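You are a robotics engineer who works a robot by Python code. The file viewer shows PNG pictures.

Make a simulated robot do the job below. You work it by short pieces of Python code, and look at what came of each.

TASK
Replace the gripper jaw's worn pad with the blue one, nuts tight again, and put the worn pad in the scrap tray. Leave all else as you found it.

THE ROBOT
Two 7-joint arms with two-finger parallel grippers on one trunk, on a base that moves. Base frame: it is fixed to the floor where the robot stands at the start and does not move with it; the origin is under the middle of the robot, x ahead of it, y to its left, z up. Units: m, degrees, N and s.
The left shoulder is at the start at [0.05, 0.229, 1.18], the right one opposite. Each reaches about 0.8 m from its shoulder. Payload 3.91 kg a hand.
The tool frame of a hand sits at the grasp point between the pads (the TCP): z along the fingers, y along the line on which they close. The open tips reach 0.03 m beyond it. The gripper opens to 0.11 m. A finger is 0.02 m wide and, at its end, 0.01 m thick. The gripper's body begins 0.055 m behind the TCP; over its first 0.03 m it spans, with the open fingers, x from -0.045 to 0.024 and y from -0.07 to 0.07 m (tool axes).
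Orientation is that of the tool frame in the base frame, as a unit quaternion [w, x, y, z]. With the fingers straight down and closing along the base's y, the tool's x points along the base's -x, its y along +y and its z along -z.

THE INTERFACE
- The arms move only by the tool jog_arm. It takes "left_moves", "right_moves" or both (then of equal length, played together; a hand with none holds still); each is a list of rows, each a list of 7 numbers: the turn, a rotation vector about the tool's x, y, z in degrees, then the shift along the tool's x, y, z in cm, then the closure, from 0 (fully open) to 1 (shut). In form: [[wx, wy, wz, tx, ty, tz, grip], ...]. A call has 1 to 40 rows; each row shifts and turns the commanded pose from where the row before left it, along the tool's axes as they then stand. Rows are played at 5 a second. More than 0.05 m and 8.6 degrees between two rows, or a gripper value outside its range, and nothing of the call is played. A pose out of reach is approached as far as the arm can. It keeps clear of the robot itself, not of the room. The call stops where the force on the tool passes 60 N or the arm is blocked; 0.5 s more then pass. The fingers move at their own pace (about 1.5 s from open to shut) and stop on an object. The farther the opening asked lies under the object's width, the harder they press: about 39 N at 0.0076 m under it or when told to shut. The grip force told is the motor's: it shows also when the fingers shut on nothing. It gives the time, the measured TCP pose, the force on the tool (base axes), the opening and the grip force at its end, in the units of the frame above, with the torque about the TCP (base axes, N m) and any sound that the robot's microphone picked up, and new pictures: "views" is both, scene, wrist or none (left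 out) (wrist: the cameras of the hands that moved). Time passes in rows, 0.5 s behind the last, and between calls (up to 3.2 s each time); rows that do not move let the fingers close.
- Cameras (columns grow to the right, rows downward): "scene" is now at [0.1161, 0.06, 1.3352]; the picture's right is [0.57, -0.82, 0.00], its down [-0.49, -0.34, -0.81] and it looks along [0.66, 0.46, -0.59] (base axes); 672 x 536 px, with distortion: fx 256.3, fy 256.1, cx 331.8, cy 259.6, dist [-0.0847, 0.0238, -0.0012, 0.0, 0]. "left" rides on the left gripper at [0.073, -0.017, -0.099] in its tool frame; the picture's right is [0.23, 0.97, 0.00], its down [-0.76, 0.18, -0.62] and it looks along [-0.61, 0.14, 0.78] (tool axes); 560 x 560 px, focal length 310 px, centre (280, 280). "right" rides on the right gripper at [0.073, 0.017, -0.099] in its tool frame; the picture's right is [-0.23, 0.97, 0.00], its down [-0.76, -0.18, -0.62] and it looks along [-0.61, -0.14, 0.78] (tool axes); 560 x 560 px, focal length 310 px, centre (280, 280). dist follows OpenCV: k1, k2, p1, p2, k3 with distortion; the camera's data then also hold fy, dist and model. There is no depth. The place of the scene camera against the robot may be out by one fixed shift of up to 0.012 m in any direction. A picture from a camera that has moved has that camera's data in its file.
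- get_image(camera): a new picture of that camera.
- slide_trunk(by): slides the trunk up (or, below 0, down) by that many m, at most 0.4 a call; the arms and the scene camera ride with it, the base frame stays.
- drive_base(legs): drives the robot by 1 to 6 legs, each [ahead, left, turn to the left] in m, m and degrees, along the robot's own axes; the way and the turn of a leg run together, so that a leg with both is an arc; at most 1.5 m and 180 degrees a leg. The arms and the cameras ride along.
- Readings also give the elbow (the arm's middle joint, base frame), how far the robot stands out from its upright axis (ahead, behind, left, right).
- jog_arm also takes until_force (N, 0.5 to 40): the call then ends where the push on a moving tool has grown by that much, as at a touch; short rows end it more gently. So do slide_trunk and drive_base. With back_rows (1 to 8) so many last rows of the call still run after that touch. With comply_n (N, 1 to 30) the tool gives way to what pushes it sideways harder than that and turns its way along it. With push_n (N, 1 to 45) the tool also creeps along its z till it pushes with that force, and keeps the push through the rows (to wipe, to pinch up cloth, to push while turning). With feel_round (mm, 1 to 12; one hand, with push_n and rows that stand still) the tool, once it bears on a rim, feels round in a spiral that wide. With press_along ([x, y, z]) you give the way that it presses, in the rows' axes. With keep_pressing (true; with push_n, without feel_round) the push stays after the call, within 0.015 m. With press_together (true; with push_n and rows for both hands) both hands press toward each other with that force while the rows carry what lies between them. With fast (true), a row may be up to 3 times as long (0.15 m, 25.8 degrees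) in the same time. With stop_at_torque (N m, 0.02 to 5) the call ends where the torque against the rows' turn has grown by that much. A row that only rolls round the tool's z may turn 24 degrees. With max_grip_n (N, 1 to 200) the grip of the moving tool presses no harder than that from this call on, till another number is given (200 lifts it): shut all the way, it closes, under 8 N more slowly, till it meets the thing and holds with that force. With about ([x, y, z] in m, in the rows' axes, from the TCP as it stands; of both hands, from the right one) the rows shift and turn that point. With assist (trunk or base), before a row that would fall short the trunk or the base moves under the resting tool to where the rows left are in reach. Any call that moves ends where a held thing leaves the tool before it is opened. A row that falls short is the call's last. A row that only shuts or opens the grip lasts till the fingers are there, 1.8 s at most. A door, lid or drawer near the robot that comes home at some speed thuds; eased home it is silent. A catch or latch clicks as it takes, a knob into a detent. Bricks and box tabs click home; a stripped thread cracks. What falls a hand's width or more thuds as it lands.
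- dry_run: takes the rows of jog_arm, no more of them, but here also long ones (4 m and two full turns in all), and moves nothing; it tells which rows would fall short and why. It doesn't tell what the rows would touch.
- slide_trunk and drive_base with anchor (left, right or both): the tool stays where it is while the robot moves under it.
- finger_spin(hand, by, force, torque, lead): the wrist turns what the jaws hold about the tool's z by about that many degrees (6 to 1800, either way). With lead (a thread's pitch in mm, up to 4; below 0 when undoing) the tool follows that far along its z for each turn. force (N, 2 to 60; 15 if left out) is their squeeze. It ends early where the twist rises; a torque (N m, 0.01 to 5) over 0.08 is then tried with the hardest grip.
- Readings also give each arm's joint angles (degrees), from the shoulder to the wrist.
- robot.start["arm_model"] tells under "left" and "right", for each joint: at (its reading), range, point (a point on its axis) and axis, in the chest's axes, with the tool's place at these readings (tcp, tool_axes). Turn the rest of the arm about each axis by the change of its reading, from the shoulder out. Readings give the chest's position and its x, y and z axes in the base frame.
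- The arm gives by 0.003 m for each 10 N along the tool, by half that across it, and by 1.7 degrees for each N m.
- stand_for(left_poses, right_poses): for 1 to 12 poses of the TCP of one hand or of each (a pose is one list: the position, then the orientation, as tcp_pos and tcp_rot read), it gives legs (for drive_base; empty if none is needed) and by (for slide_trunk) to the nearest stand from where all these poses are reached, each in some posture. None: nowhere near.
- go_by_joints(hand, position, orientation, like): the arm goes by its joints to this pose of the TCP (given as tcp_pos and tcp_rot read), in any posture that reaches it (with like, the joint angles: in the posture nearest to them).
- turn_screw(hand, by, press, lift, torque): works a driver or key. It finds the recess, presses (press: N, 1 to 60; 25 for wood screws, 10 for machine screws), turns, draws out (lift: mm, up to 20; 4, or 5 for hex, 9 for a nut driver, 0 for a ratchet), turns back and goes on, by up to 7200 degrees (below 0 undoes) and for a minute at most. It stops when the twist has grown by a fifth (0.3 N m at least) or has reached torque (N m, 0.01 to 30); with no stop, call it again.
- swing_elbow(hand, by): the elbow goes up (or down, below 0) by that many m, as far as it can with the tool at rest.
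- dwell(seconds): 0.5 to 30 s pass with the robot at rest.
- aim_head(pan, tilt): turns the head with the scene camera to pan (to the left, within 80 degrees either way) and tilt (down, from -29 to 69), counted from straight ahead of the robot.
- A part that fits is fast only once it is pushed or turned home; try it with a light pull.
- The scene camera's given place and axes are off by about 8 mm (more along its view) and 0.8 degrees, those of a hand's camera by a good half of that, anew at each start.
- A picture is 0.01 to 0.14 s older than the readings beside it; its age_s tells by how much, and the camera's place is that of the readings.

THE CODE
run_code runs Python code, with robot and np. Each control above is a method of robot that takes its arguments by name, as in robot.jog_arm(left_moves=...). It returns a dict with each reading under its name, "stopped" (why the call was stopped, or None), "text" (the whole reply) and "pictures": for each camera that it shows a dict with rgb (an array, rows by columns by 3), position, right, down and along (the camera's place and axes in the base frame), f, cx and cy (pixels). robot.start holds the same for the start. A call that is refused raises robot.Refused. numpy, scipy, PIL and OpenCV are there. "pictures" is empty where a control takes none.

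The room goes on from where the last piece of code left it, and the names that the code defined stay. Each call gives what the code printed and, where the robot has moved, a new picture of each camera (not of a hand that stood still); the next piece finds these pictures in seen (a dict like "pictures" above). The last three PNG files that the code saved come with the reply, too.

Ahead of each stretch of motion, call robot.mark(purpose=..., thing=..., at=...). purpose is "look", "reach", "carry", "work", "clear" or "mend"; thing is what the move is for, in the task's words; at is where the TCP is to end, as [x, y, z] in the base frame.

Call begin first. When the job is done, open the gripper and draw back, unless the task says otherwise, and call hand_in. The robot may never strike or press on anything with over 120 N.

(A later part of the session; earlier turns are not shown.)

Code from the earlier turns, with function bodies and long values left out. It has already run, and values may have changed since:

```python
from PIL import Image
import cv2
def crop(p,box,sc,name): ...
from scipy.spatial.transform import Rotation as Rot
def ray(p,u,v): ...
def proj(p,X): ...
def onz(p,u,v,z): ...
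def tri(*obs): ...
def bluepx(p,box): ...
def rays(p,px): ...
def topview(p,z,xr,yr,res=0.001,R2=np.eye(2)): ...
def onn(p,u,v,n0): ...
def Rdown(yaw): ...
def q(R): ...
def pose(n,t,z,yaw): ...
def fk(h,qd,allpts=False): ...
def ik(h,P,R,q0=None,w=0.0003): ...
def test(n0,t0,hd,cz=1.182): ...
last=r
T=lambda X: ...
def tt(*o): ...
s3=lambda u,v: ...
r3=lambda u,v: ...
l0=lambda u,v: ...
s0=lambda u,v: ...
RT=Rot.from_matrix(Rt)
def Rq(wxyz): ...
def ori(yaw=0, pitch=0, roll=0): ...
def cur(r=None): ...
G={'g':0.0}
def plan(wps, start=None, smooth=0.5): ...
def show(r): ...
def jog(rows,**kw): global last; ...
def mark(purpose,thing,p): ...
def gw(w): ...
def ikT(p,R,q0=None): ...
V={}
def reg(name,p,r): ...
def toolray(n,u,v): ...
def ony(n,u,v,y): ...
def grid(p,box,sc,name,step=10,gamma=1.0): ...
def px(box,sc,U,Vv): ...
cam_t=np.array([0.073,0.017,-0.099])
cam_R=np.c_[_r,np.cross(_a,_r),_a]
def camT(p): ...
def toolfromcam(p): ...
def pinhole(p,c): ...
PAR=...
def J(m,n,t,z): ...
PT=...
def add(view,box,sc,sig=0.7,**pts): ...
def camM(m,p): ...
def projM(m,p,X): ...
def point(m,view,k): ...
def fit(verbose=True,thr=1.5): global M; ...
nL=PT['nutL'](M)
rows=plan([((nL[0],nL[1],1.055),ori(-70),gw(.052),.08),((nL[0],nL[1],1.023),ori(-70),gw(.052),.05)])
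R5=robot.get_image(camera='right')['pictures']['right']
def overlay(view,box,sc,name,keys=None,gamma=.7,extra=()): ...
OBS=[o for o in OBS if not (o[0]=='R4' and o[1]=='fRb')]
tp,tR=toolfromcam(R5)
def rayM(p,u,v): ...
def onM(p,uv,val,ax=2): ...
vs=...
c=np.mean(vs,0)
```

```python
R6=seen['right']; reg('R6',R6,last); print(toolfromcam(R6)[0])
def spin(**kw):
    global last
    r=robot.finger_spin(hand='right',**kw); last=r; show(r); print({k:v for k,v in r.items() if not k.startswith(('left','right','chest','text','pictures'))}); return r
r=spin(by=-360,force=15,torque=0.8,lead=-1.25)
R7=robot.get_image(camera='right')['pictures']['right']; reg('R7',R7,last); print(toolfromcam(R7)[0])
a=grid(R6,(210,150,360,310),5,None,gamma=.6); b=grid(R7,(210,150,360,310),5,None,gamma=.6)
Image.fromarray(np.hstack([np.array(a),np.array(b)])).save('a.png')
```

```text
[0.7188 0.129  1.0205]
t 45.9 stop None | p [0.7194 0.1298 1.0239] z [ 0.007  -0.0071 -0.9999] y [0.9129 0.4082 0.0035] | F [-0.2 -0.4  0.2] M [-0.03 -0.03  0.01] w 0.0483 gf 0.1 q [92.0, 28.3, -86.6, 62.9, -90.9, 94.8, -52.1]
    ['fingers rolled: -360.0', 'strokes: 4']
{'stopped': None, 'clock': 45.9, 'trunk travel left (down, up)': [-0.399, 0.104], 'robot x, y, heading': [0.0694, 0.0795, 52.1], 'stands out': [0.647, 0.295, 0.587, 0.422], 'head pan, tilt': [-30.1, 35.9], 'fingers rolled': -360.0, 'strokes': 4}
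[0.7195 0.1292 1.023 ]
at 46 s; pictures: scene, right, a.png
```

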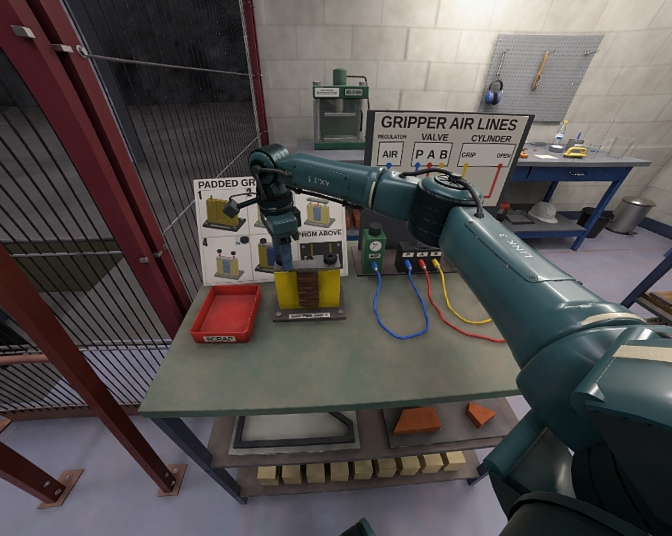

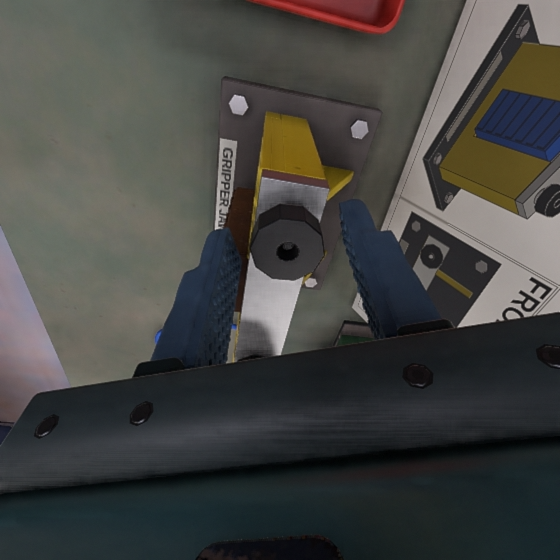

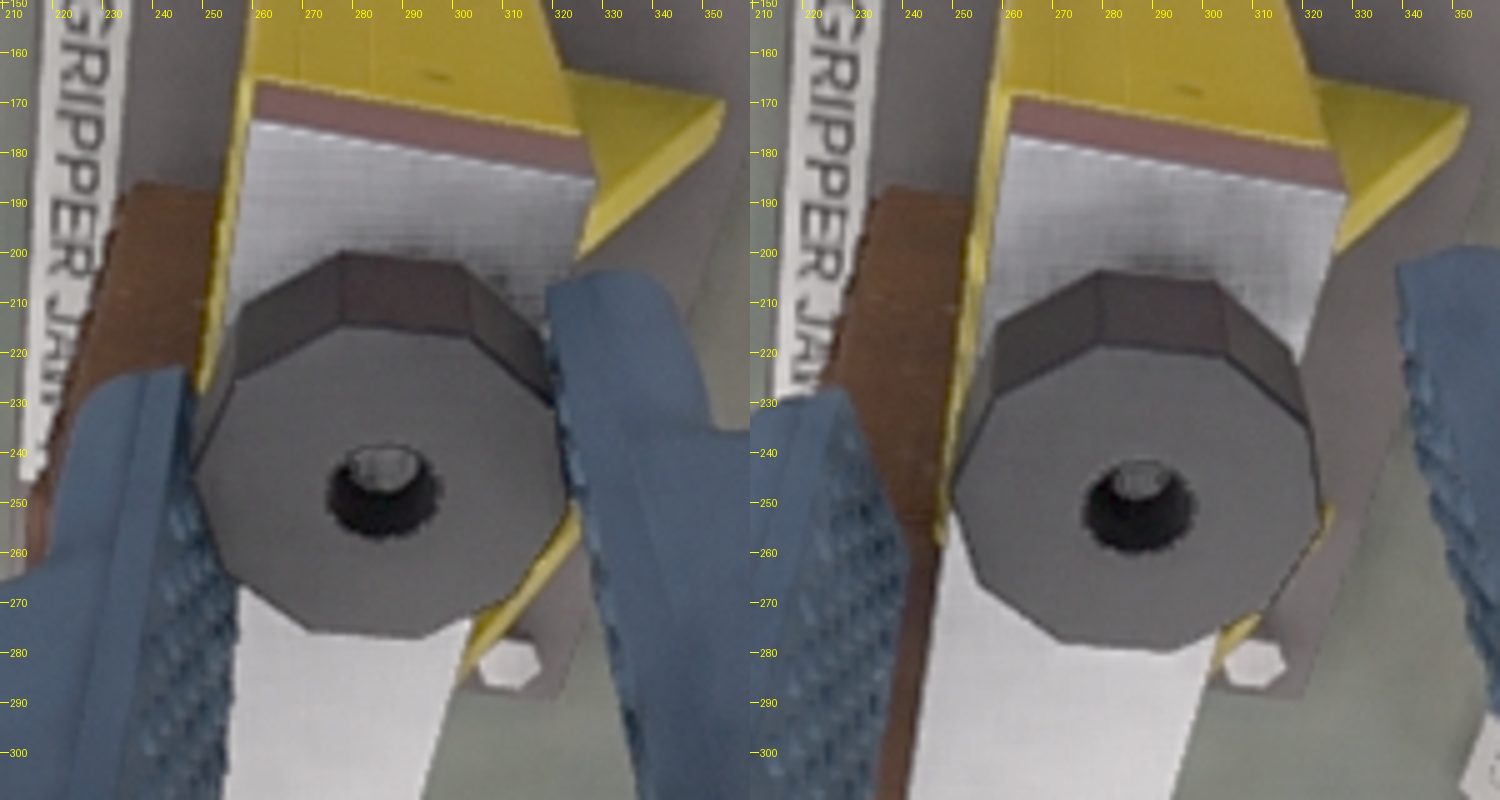

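```python
def tofs(p,uv,nt):
    o,d=rayM(p,*uv); s=((np.array(nt)-o[:2])@d[:2])/(d[:2]@d[:2]); return o+s*d
b=(210,150)
for p,pts in ((R6,[(251,119),(597,181),(385,492),(384,466)]),(R7,[(259,132),(597,196),(390,507),(389,480)])):
    print([onM(p,px(b,5,*w),M['zbar']) for w in pts[:2]],[tofs(p,px(b,5,*w),nL[:2]*0+[0.7188,0.1296]) for w in pts[2:]])
```

```text
[array([0.7033, 0.1522, 0.9865]), array([0.7326, 0.1521, 0.9865])] [array([0.7184, 0.1295, 1.0038]), array([0.7184, 0.1295, 0.9997])]
[array([0.7049, 0.1504, 0.9865]), array([0.7344, 0.1501, 0.9865])] [array([0.7195, 0.1298, 1.0087]), array([0.7196, 0.1298, 1.0046])]
at 46 s; pictures: none, as the robot has not moved
```

```python
r=spin(by=-1800,force=15,torque=0.8,lead=-1.5)
R8=robot.get_image(camera='right')['pictures']['right']; reg('R8',R8,last); print(toolfromcam(R8)[0])
grid(R8,(190,130,380,330),5,'a.png',gamma=.6)
```

```text
t 119.9 stop None | p [0.7193 0.1293 1.0282] z [-0.0005  0.006  -1.    ] y [-0.575   0.8181  0.0052] | F [-0.3 -1.2  0.8] M [-0.02  0.03  0.02] w 0.0481 gf 0.1 q [90.2, 28.3, -82.3, 62.7, -93.2, 96.7, -153.4]
    ['fingers rolled: -1000.0', 'strokes: 7']
{'stopped': None, 'clock': 119.9, 'trunk travel left (down, up)': [-0.399, 0.104], 'robot x, y, heading': [0.0694, 0.0795, 52.1], 'stands out': [0.637, 0.295, 0.587, 0.425], 'head pan, tilt': [-30.1, 35.9], 'fingers rolled': -1000.0, 'strokes': 7}
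[0.718  0.1295 1.0276]
at 120 s; pictures: scene, right, a.png
```

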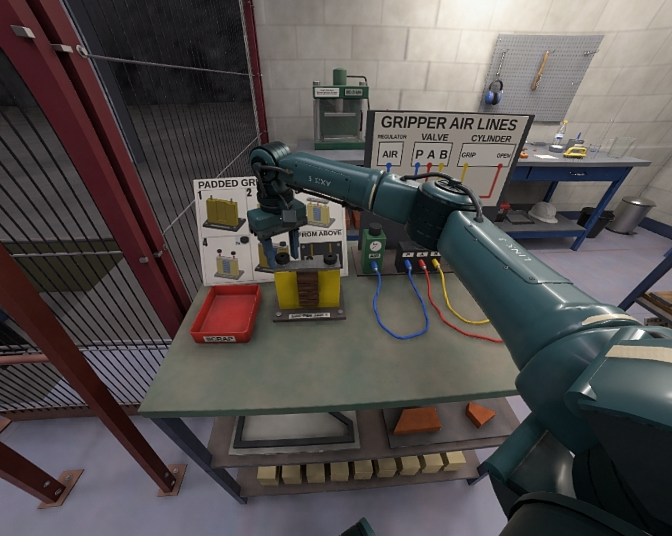

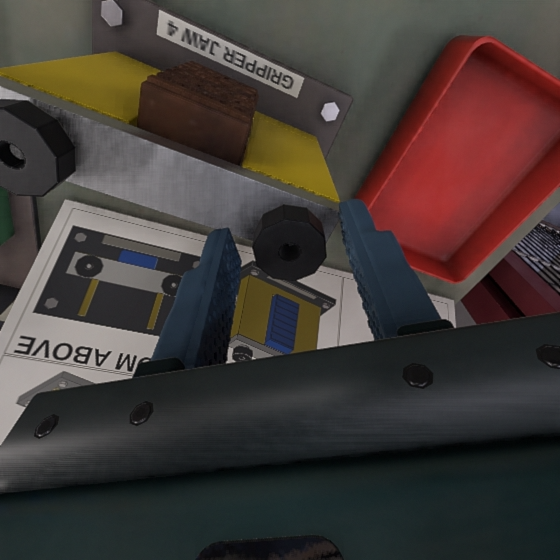

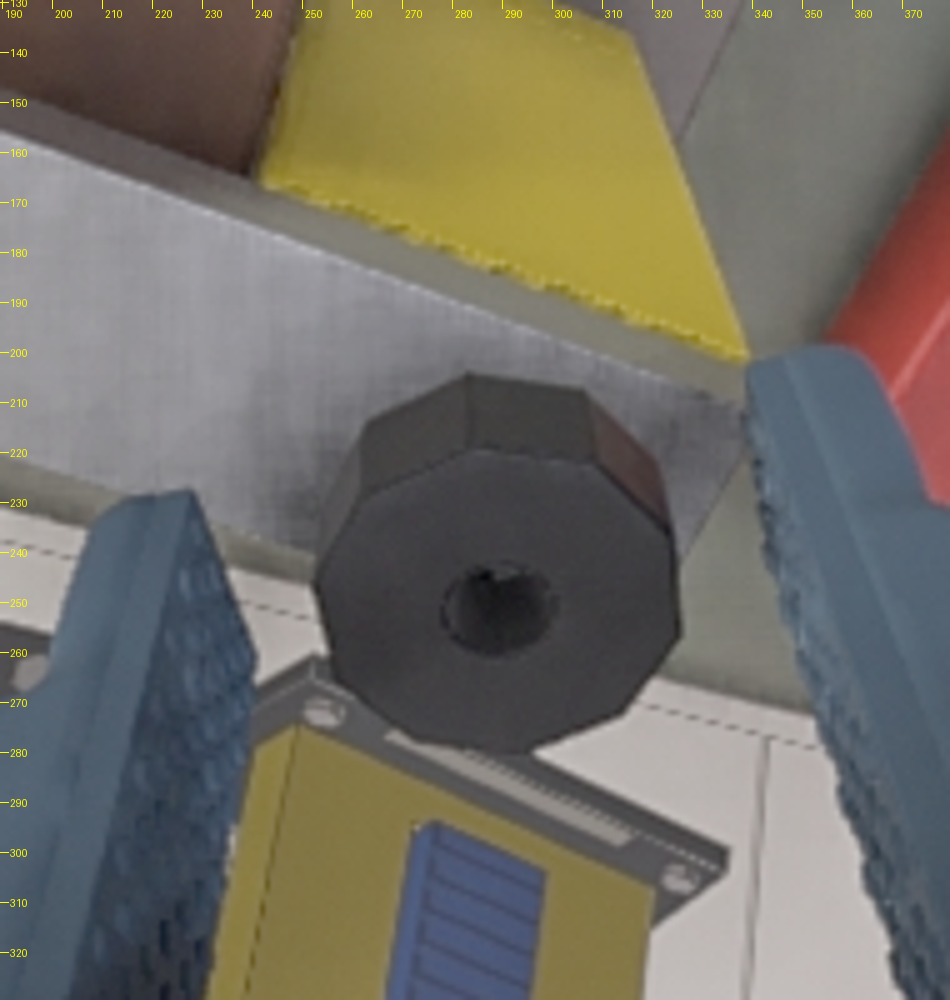

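```python
grid(R8,(0,0,360,230),4,'a.png',gamma=.6)
```

```text
at 120 s; pictures: a.png
```

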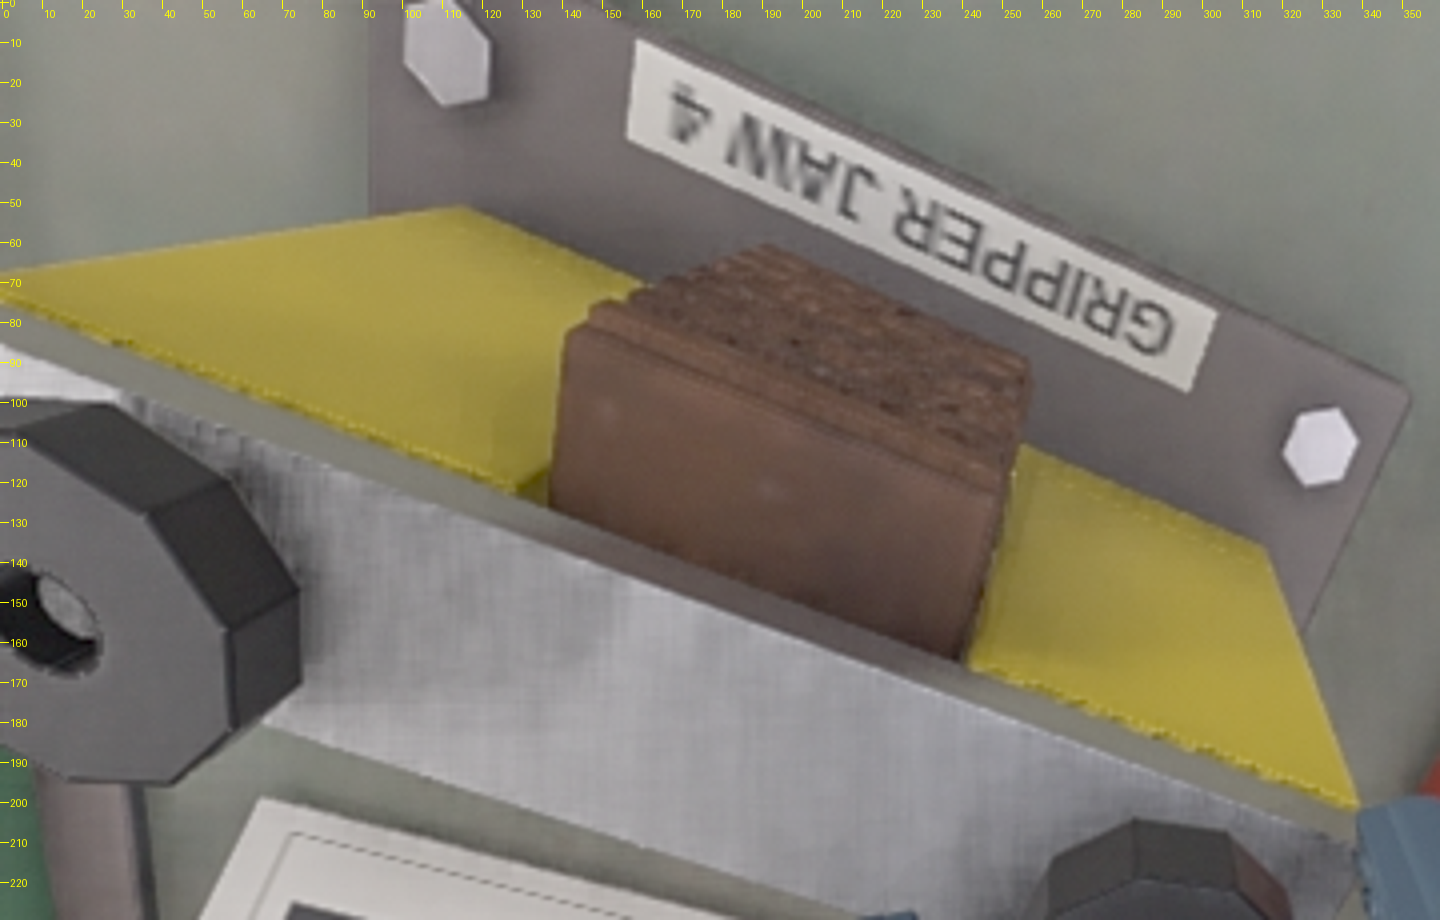

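```python
def addview(name):
    V[name][0]['id']=name
    for k,s in zip('xyzabc',[.0006]*3+[.002]*3): PAR[name+k]=(0,s)
for n in ('R3','R4','R5','R8'): addview(n)
def toolM(m,p):
    tp,tR=toolfromcam(p); i=p.get('id')
    if i and i+'x' in m:
        tp=tp+[m[i+'x'],m[i+'y'],m[i+'z']]; tR=Rot.from_rotvec([m[i+'a'],m[i+'b'],m[i+'c']])*tR
    return tp,tR
def camM(m,p):
    if p.get('dist') is not None: o,C=camT(p); k='s'
    else:
        tp,tR=toolM(m,p); o=tp+tR.apply(cam_t); C=tR.as_matrix()@cam_R; k='h'
    return o+C@np.array([m[k+'x'],m[k+'y'],m[k+'z']]), C@Rot.from_rotvec([m[k+'a'],m[k+'b'],m[k+'c']]).as_matrix()
def point(m,view,k):
    if k[0]=='f' and k[1] in 'LR':
        p,t,R,w=V[view]; X=np.array([m['fa']*(1 if k[2]=='a' else -1),(w/2)*(1 if k[1]=='R' else -1),m['fz']])
        tp,tR=toolM(m,p) if p.get('dist') is None else (T(t),RT.inv()*R)
        return tp+tR.apply(X)
    return PT[k](m)
PAR.update(zy=(.977,1),zn8=(1.01,1))
PT.update(yTL=lambda m:J(m,0,m['jw'],m['zy']),yTR=lambda m:J(m,0,-m['jw'],m['zy']),nutL8=lambda m:J(m,m['nn'],m['nt'],m['zn8']))
add('R8',(0,0),4,scFR=(447,48),scFL=(1321,446),baseFL=(1411,396),lFR=(637,37),lBR=(626,138),lFL=(1217,311),lBL=(1190,393),yFR=(461,205),yFL=(1266,546),yTL=(1360,807),nutR=(42,617))
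add('R8',(0,0),4,1.5,padR=(566,336),padL=(1001,493))
add('R8',(190,130),5,nutL8=(498,608),fLa=(190,489),fLb=(258,660),fRa=(745,367))
fit()
print(PT['nutL'](M),PT['nutR'](M))
```

```text
hx=-0.0029(0.3) hy=-0.0018(0.5) hz=0.0077(0.5) ha=-0.0064(2.5) hb=-0.0013(2.2) hc=0.0097(1.9) sx=0.0033(5.3) sy=-0.0082(5.8) sz=0.0118(4.6) sa=0.0070(9.6) sb=0.0093(8.8) sc=0.0053(5.4) hcx=0.0000(500.0) n0=0.7029(0.6) t0=0.0771(0.6) yaw=0.0019(2.9) zb=0.8593(1.7) bw=0.0888(0.5) bf=-0.0334(0.4) bb=0.0835(0.7) si=0.0130(0.2) sh=0.0046(0.7) lw=0.0501(0.3) lf=-0.0323(0.4) lb=-0.0189(0.3) jw=0.0745(0.4) zbar=0.9865(1.2) barf=0.0012(0.4) barb=0.0308(0.5) nn=0.0160(0.4) nt=0.0529(0.3) zn=1.0057(0.9) pw=0.0227(0.5) pf=-0.0148(0.7) pz=0.9691(1.8) pz0=0.8847(3.3) fa=0.0092(0.1) fz=0.0299(0.5) R3x=0.0001(0.6) R3y=-0.0001(0.6) R3z=0.0002(0.6) R3a=-0.0009(1.8) R3b=-0.0005(1.9) R3c=0.0001(1.8) R4x=-0.0002(0.4) R4y=0.0008(0.5) R4z=-0.0001(0.5) R4a=0.0008(1.6) R4b=0.0003(1.6) R4c=-0.0002(1.7) R5x=-0.0000(0.4) R5y=0.0000(0.5) R5z=-0.0000(0.5) R5a=-0.0007(1.8) R5b=-0.0003(1.7) R5c=-0.0001(1.8) R8x=0.0001(0.4) R8y=-0.0006(0.5) R8z=-0.0001(0.5) R8a=0.0003(1.7) R8b=-0.0001(1.8) R8c=0.0002(1.7) zy=0.9775(1.4) zn8=1.0104(1.1)
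R4 padR [2. 3.]
R4 padL0 [ 2.5 -0.6]
R5 fLb [1.1 2.1]
R8 padR [ 1.7 -3. ]
R8 padL [-0.8  1.7]
[0.7188 0.1301 1.0057] [0.719  0.0242 1.0057]
at 120 s; pictures: none, as the robot has not moved
```

```python
r=spin(by=-1800,force=15,torque=0.8,lead=-1.25)
R9=robot.get_image(camera='right')['pictures']['right']; reg('R9',R9,last); print(toolfromcam(R9)[0])
grid(R9,(190,130,380,330),5,'a.png',gamma=.6)
```

```text
t 136.7 stop it has come off its thread and is still held | p [0.7188 0.1298 1.0328] z [-0.002  0.006 -1.   ] y [-0.4266  0.9044  0.0063] | F [ 0.3 -0.3  0.1] M [-0.   -0.01 -0.01] w 0.0311 gf 13.3 q [90.5, 28.3, -81.6, 62.8, -93.3, 97.5, -143.5]
    ['fingers rolled: -170.0', 'strokes: 2', 'stopped: it has come off its thread and is still held']
{'stopped': 'it has come off its thread and is still held', 'clock': 136.7, 'trunk travel left (down, up)': [-0.399, 0.104], 'robot x, y, heading': [0.0694, 0.0795, 52.1], 'stands out': [0.637, 0.295, 0.587, 0.425], 'head pan, tilt': [-30.1, 35.9], 'fingers rolled': -170.0, 'strokes': 2}
[0.7177 0.1298 1.0327]
at 137 s; pictures: scene, right, a.png
```

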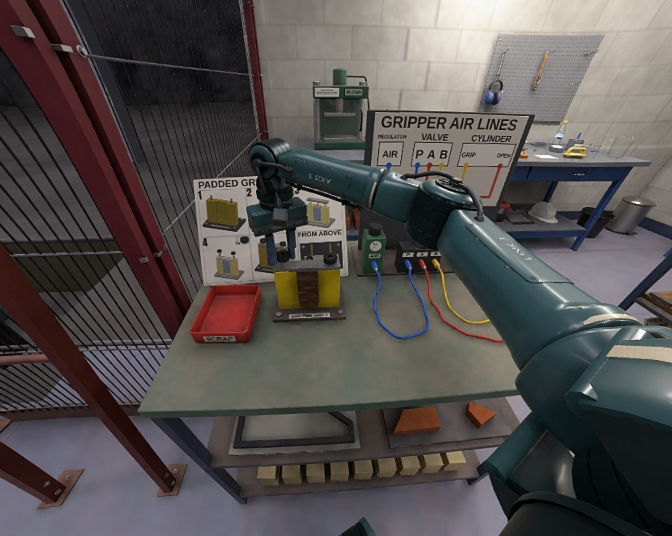

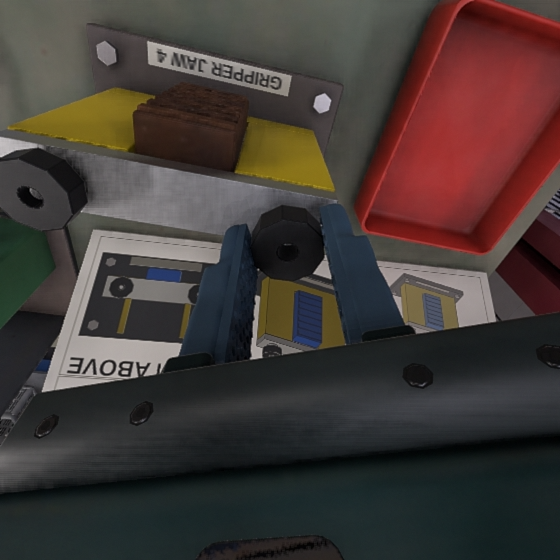

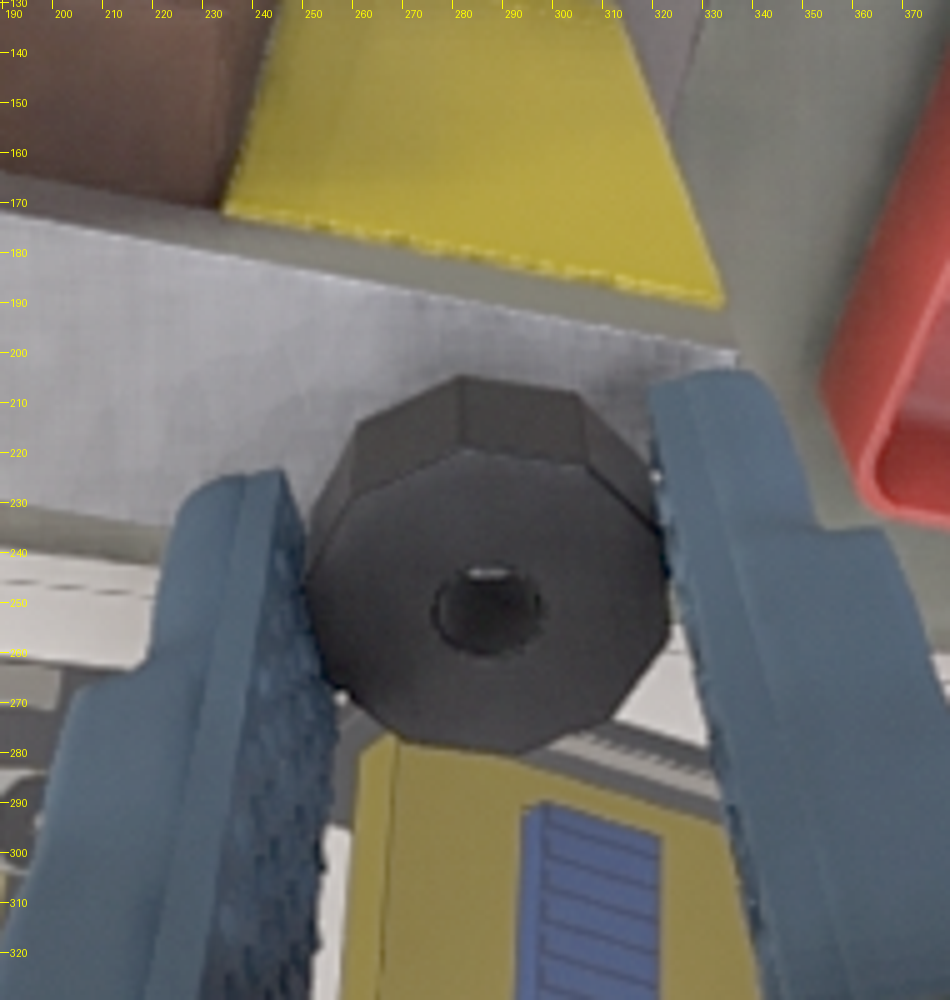

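```python
G['g']=1.0
p0,Rc=cur(); PN1=np.array([0.54,0.21])
mark("carry","left nut",(*PN1,0.887))
yaw0=np.degrees(np.arctan2(-Rc.apply([0,1,0])[0],Rc.apply([0,1,0])[1]))
rows=plan([(p0+[0,0,.022],Rc,1,.04),((.65,.165,1.05),ori(10),1,.15),((*PN1,.93),ori(-20),1,.16),((*PN1,.896),ori(-20),1,.07)])
print(len(rows),robot.dry_run(right_moves=rows)['text'])
r=jog(rows)
r=jog([[0,0,0,0,0,.15,1]]*12,until_force=3)
R10=robot.get_image(camera='right')['pictures']['right']; reg('R10',R10,last); print(toolfromcam(R10)[0])
```

```text
16 every row is in reach
t 140.1 stop None | p [0.5397 0.2092 0.8974] z [ 0.0008  0.0019 -1.    ] y [0.3399 0.9405 0.002 ] | F [ 0.4 -0.2 -1. ] M [-0.02 -0.05 -0.03] w 0.0308 gf 37.4 q [76.1, 21.7, -87.9, 89.6, -102.9, 86.7, -64.6]
    ["right joints allow a turn about the tool's z of: [250.0, -100.0]"]
t 143.0 stop stopped in row 12 (right hand): the force on the tool changed by as much as was asked; the commanded pose now lies on the row's line, as far along as the tool got | p [0.5375 0.2094 0.8834] z [ 0.  0. -1.] y [0.3399 0.9405 0.    ] | F [-2.1 -0.3  0.1] M [-0.02  0.02  0.  ] w 0.0308 gf 37.3 q [74.9, 21.2, -88.7, 88.5, -104.0, 85.3, -65.0]
    ["right joints allow a turn about the tool's z of: [250.0, -100.0]", "stopped in row 12 (right hand): the force on the tool changed by as much as was asked; the commanded pose now lies on the row's line, as far along as the tool got"]
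[0.5381 0.2096 0.8829]
at 143 s; pictures: scene, right
```

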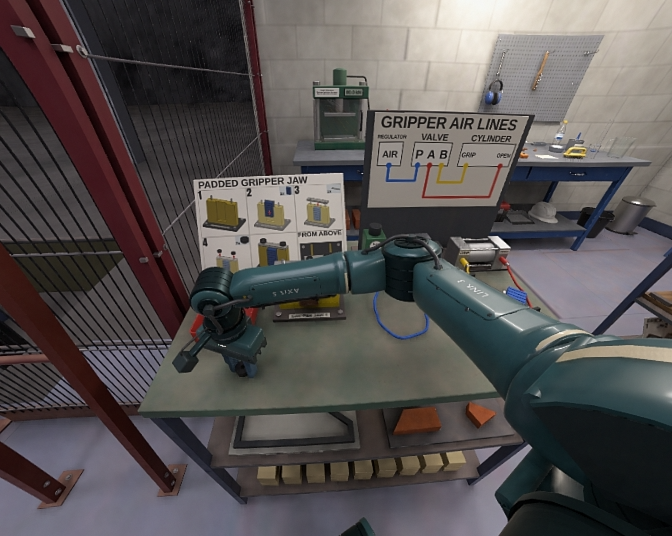

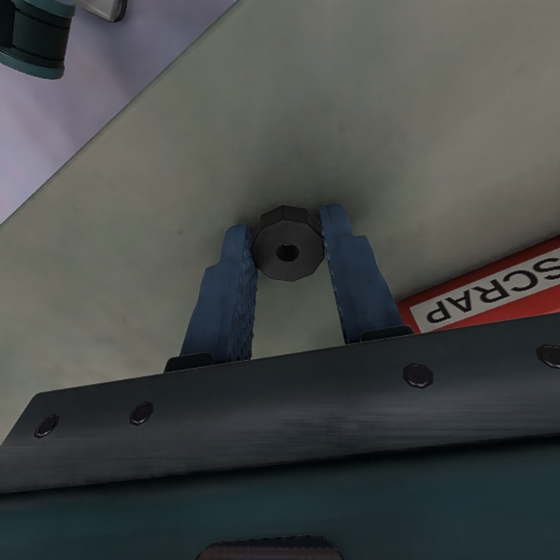

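```python
N1=dict(p=cur()[0].copy(),R=cur()[1],pc=toolfromcam(R10)[0])
nR=PT['nutR'](M)
vs=[onM(R8,px((0,0),4,*w),M['zn']) for w in [(148,514),(226,629),(232,727),(172,781),(75,779)]]
ang=[np.degrees(np.arctan2(*(v-nR)[[1,0]])) for v in vs]; print(np.round(ang,1),np.mod(ang,36),[round(np.linalg.norm(v-nR),4) for v in vs])
va=np.degrees(np.angle(np.mean(np.exp(1j*np.radians(ang)*10))))/10
# tool y direction angle = 90+yaw ; flats at va+18 mod 36
cands=[va+18-90+36*k for k in range(-2,4)]; print(cands)
yawR=min(cands,key=lambda y:abs(y+55)); print(yawR)
p0,Rc=cur()
mark("clear","left nut",p0+[0,0,.04])
r=jog([[0,0,0,0,0,0,gw(.052)]])
mark("reach","right nut",(nR[0],nR[1],1.021))
rows=plan([(p0+[0,0,.05],Rc,gw(.052),.12),((.62,.12,1.05),ori((yawR-20)/2),gw(.052),.18),((nR[0],nR[1],1.065),ori(yawR),gw(.052),.16),((nR[0],nR[1],1.021),ori(yawR),gw(.052),.06)])
print(len(rows),robot.dry_run(right_moves=rows)['text'])
r=jog(rows)
R11=robot.get_image(camera='right')['pictures']['right']; reg('R11',R11,last); print(toolfromcam(R11)[0])
overlay('R11',(150,60,420,400),4,'a.png')
```

```text
[143.3 107.6  72.3  36.7   3.1] [35.3257 35.5813  0.3228  0.6936  3.0867] [np.float64(0.0158), np.float64(0.0157), np.float64(0.0157), np.float64(0.0157), np.float64(0.0157)]
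[np.float64(-143.41053477269946), np.float64(-107.41053477269948), np.float64(-71.41053477269948), np.float64(-35.41053477269948), np.float64(0.5894652273005221), np.float64(36.58946522730052)]
-71.41053477269948
t 143.8 stop None | p [0.5376 0.2094 0.8833] z [ 0.  0. -1.] y [0.3399 0.9405 0.    ] | F [-0.2 -0.6  0.8] M [0.   0.03 0.03] w 0.0515 gf 0.0 q [74.9, 21.2, -88.7, 88.5, -104.0, 85.3, -65.0]
    ["right joints allow a turn about the tool's z of: [250.0, -100.0]"]
18 every row is in reach
t 147.9 stop None | p [0.7201 0.0241 1.0198] z [-0.0028  0.0002 -1.    ] y [ 0.9473  0.3203 -0.0026] | F [-0.6  0.3 -0.2] M [ 0.   -0.01 -0.02] w 0.0515 gf 0.0 q [86.2, 46.1, -78.1, 77.9, -94.4, 98.6, -49.9]
    ["right joints allow a turn about the tool's z of: [220.0, -120.0]"]
[0.7205 0.0231 1.0198]
at 148 s; pictures: scene, right, a.png
```

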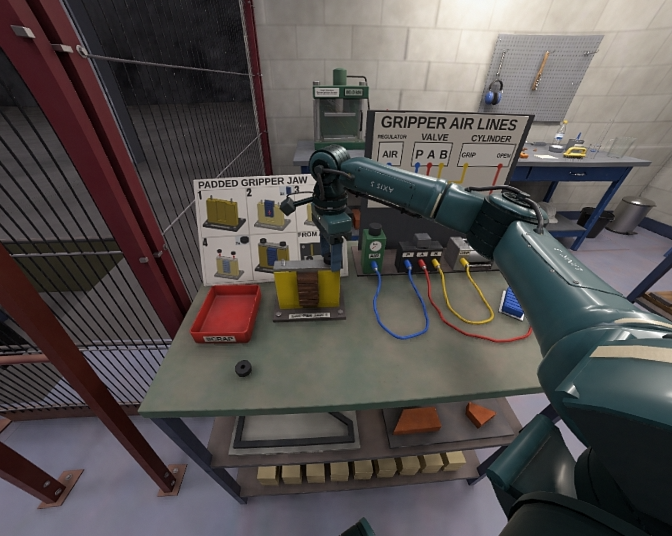

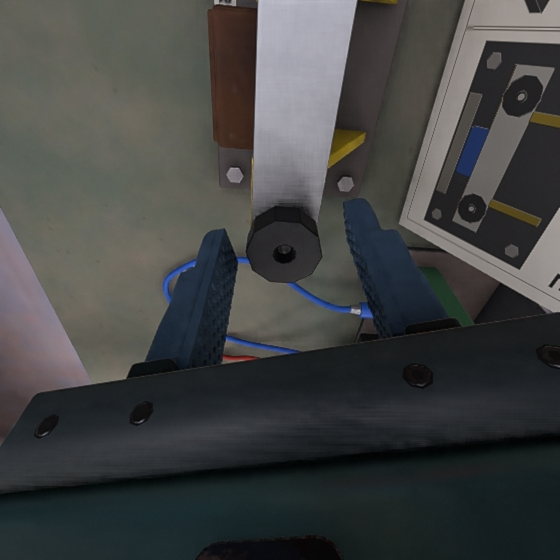

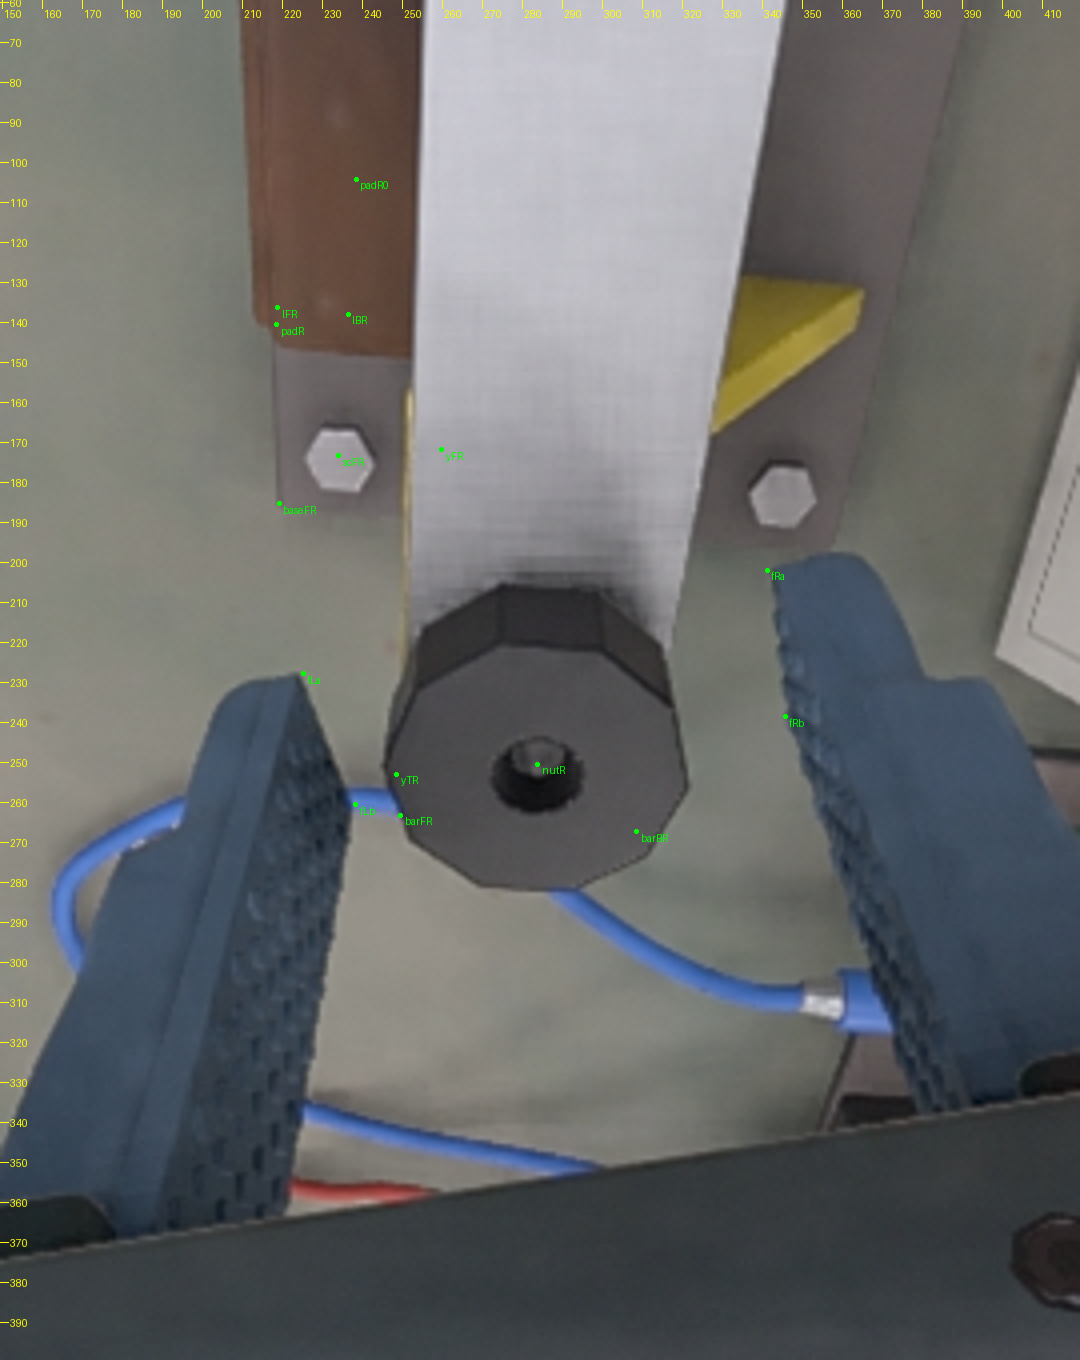

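```python
S11=seen['scene']; reg('S11',S11,last)
mark("work","right nut",(nR[0],nR[1],1.031))
r=jog([[0,0,0,-.03,-.12,0,gw(.042)]])
for i in range(3):
    r=spin(by=-1800,force=15,torque=0.8,lead=-1.25)
    if r['stopped']: break
R12=robot.get_image(camera='right')['pictures']['right']; reg('R12',R12,last); print(toolfromcam(R12)[0])
grid(R12,(190,130,380,330),5,'a.png',gamma=.6)
```

```text
t 148.6 stop None | p [0.7196 0.0245 1.0192] z [-0.0028  0.0002 -1.    ] y [ 0.9473  0.3203 -0.0026] | F [-1.1  0.1 -0.3] M [ 0.03 -0.    0.02] w 0.0416 gf 0.0 q [86.2, 46.2, -78.1, 78.2, -94.4, 98.5, -49.7]
    ["right joints allow a turn about the tool's z of: [220.0, -120.0]"]
t 220.9 stop None | p [0.7184 0.0242 1.023 ] z [ 0.0045 -0.0179 -0.9998] y [-0.4737  0.8805 -0.0179] | F [-0.9  0.2  0.6] M [ 0.   -0.02  0.03] w 0.0485 gf 0.0 q [83.4, 45.1, -72.8, 78.2, -97.9, 102.0, -149.2]
    ['fingers rolled: -1000.0', 'strokes: 7']
{'stopped': None, 'clock': 220.9, 'trunk travel left (down, up)': [-0.399, 0.104], 'robot x, y, heading': [0.0694, 0.0795, 52.1], 'stands out': [0.59, 0.295, 0.587, 0.503], 'head pan, tilt': [-30.1, 35.9], 'fingers rolled': -1000.0, 'strokes': 7}
t 264.0 stop it has come off its thread and is still held | p [0.7184 0.0244 1.0301] z [ 0.0004 -0.012  -0.9999] y [-0.4785  0.878  -0.0107] | F [ 0.3  0.1 -0.1] M [ 0.02 -0.01  0.03] w 0.031 gf 15.4 q [83.7, 45.1, -72.1, 78.0, -97.6, 102.7, -149.8]
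    ['fingers rolled: -540.0', 'strokes: 4', 'stopped: it has come off its thread and is still held']
{'stopped': 'it has come off its thread and is still held', 'clock': 264.0, 'trunk travel left (down, up)': [-0.399, 0.104], 'robot x, y, heading': [0.0694, 0.0795, 52.1], 'stands out': [0.589, 0.295, 0.587, 0.503], 'head pan, tilt': [-30.1, 35.9], 'fingers rolled': -540.0, 'strokes': 4}
[0.7178 0.0253 1.0307]
at 264 s; pictures: scene, right, a.png
```

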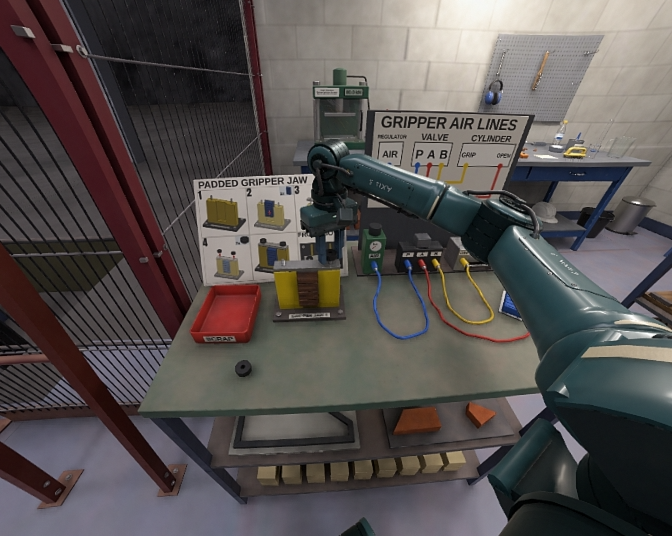

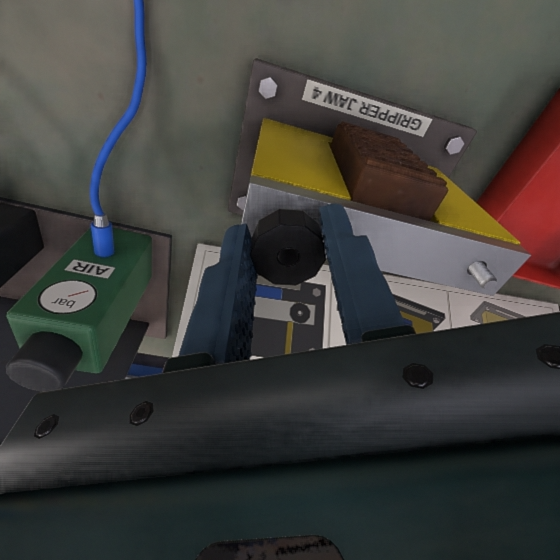

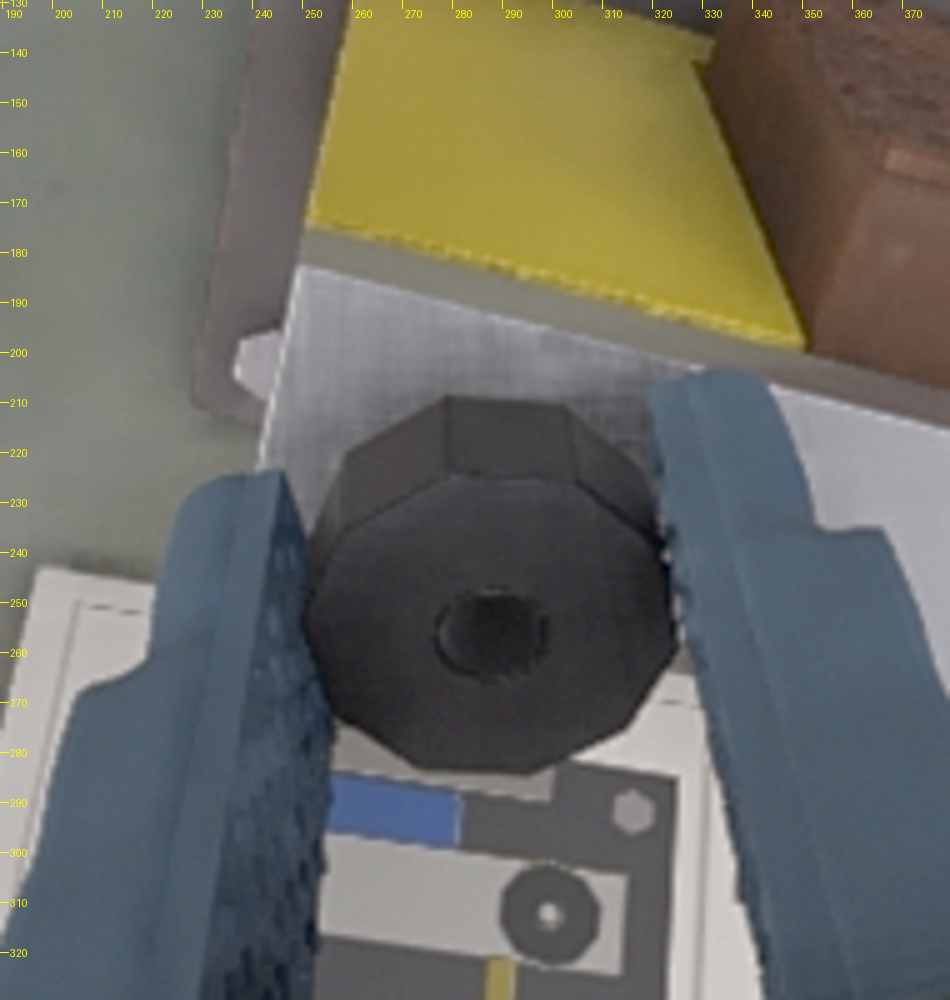

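```python
G['g']=1.0
p0,Rc=cur(); PN2=np.array([0.53,-0.055])
mark("carry","right nut",(*PN2,0.882))
rows=plan([(p0+[0,0,.022],Rc,1,.04),((.65,0.0,1.05),ori(5),1,.15),((*PN2,.93),ori(-40),1,.16),((*PN2,.888),ori(-40),1,.07)])
print(len(rows),robot.dry_run(right_moves=rows)['text'])
r=jog(rows)
r=jog([[0,0,0,0,0,.12,1]]*12,until_force=3)
R13=robot.get_image(camera='right')['pictures']['right']; reg('R13',R13,last); print(toolfromcam(R13)[0])
N2=dict(p=cur()[0].copy(),R=cur()[1],pc=toolfromcam(R13)[0])
grid(R12,(220,40,560,310),4,'a.png',gamma=.7)
```

```text
18 every row is in reach
t 267.8 stop None | p [ 0.5301 -0.0544  0.8884] z [-0.0011 -0.0017 -1.    ] y [ 0.6394  0.7689 -0.002 ] | F [ 0.2  1.1 -1.3] M [-0.03 -0.03 -0.01] w 0.0307 gf 37.8 q [61.6, 71.6, -80.3, 126.6, -107.4, 81.6, -57.4]
    ["right joints allow a turn about the tool's z of: [230.0, -110.0]"]
t 270.2 stop stopped in row 10 (right hand): the force on the tool changed by as much as was asked; the commanded pose now lies on the row's line, as far along as the tool got | p [ 0.5294 -0.0542  0.8805] z [-0.0011 -0.0017 -1.    ] y [ 0.6394  0.7689 -0.002 ] | F [-0.5  0.6  0.4] M [0.02 0.   0.  ] w 0.0307 gf 37.4 q [60.7, 71.2, -80.7, 126.0, -108.5, 80.7, -57.4]
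    ["right joints allow a turn about the tool's z of: [230.0, -110.0]", "stopped in row 10 (right hand): the force on the tool changed by as much as was asked; the commanded pose now lies on the row's line, as far along as the tool got"]
[ 0.5289 -0.0553  0.8794]
at 270 s; pictures: scene, right, a.png
```

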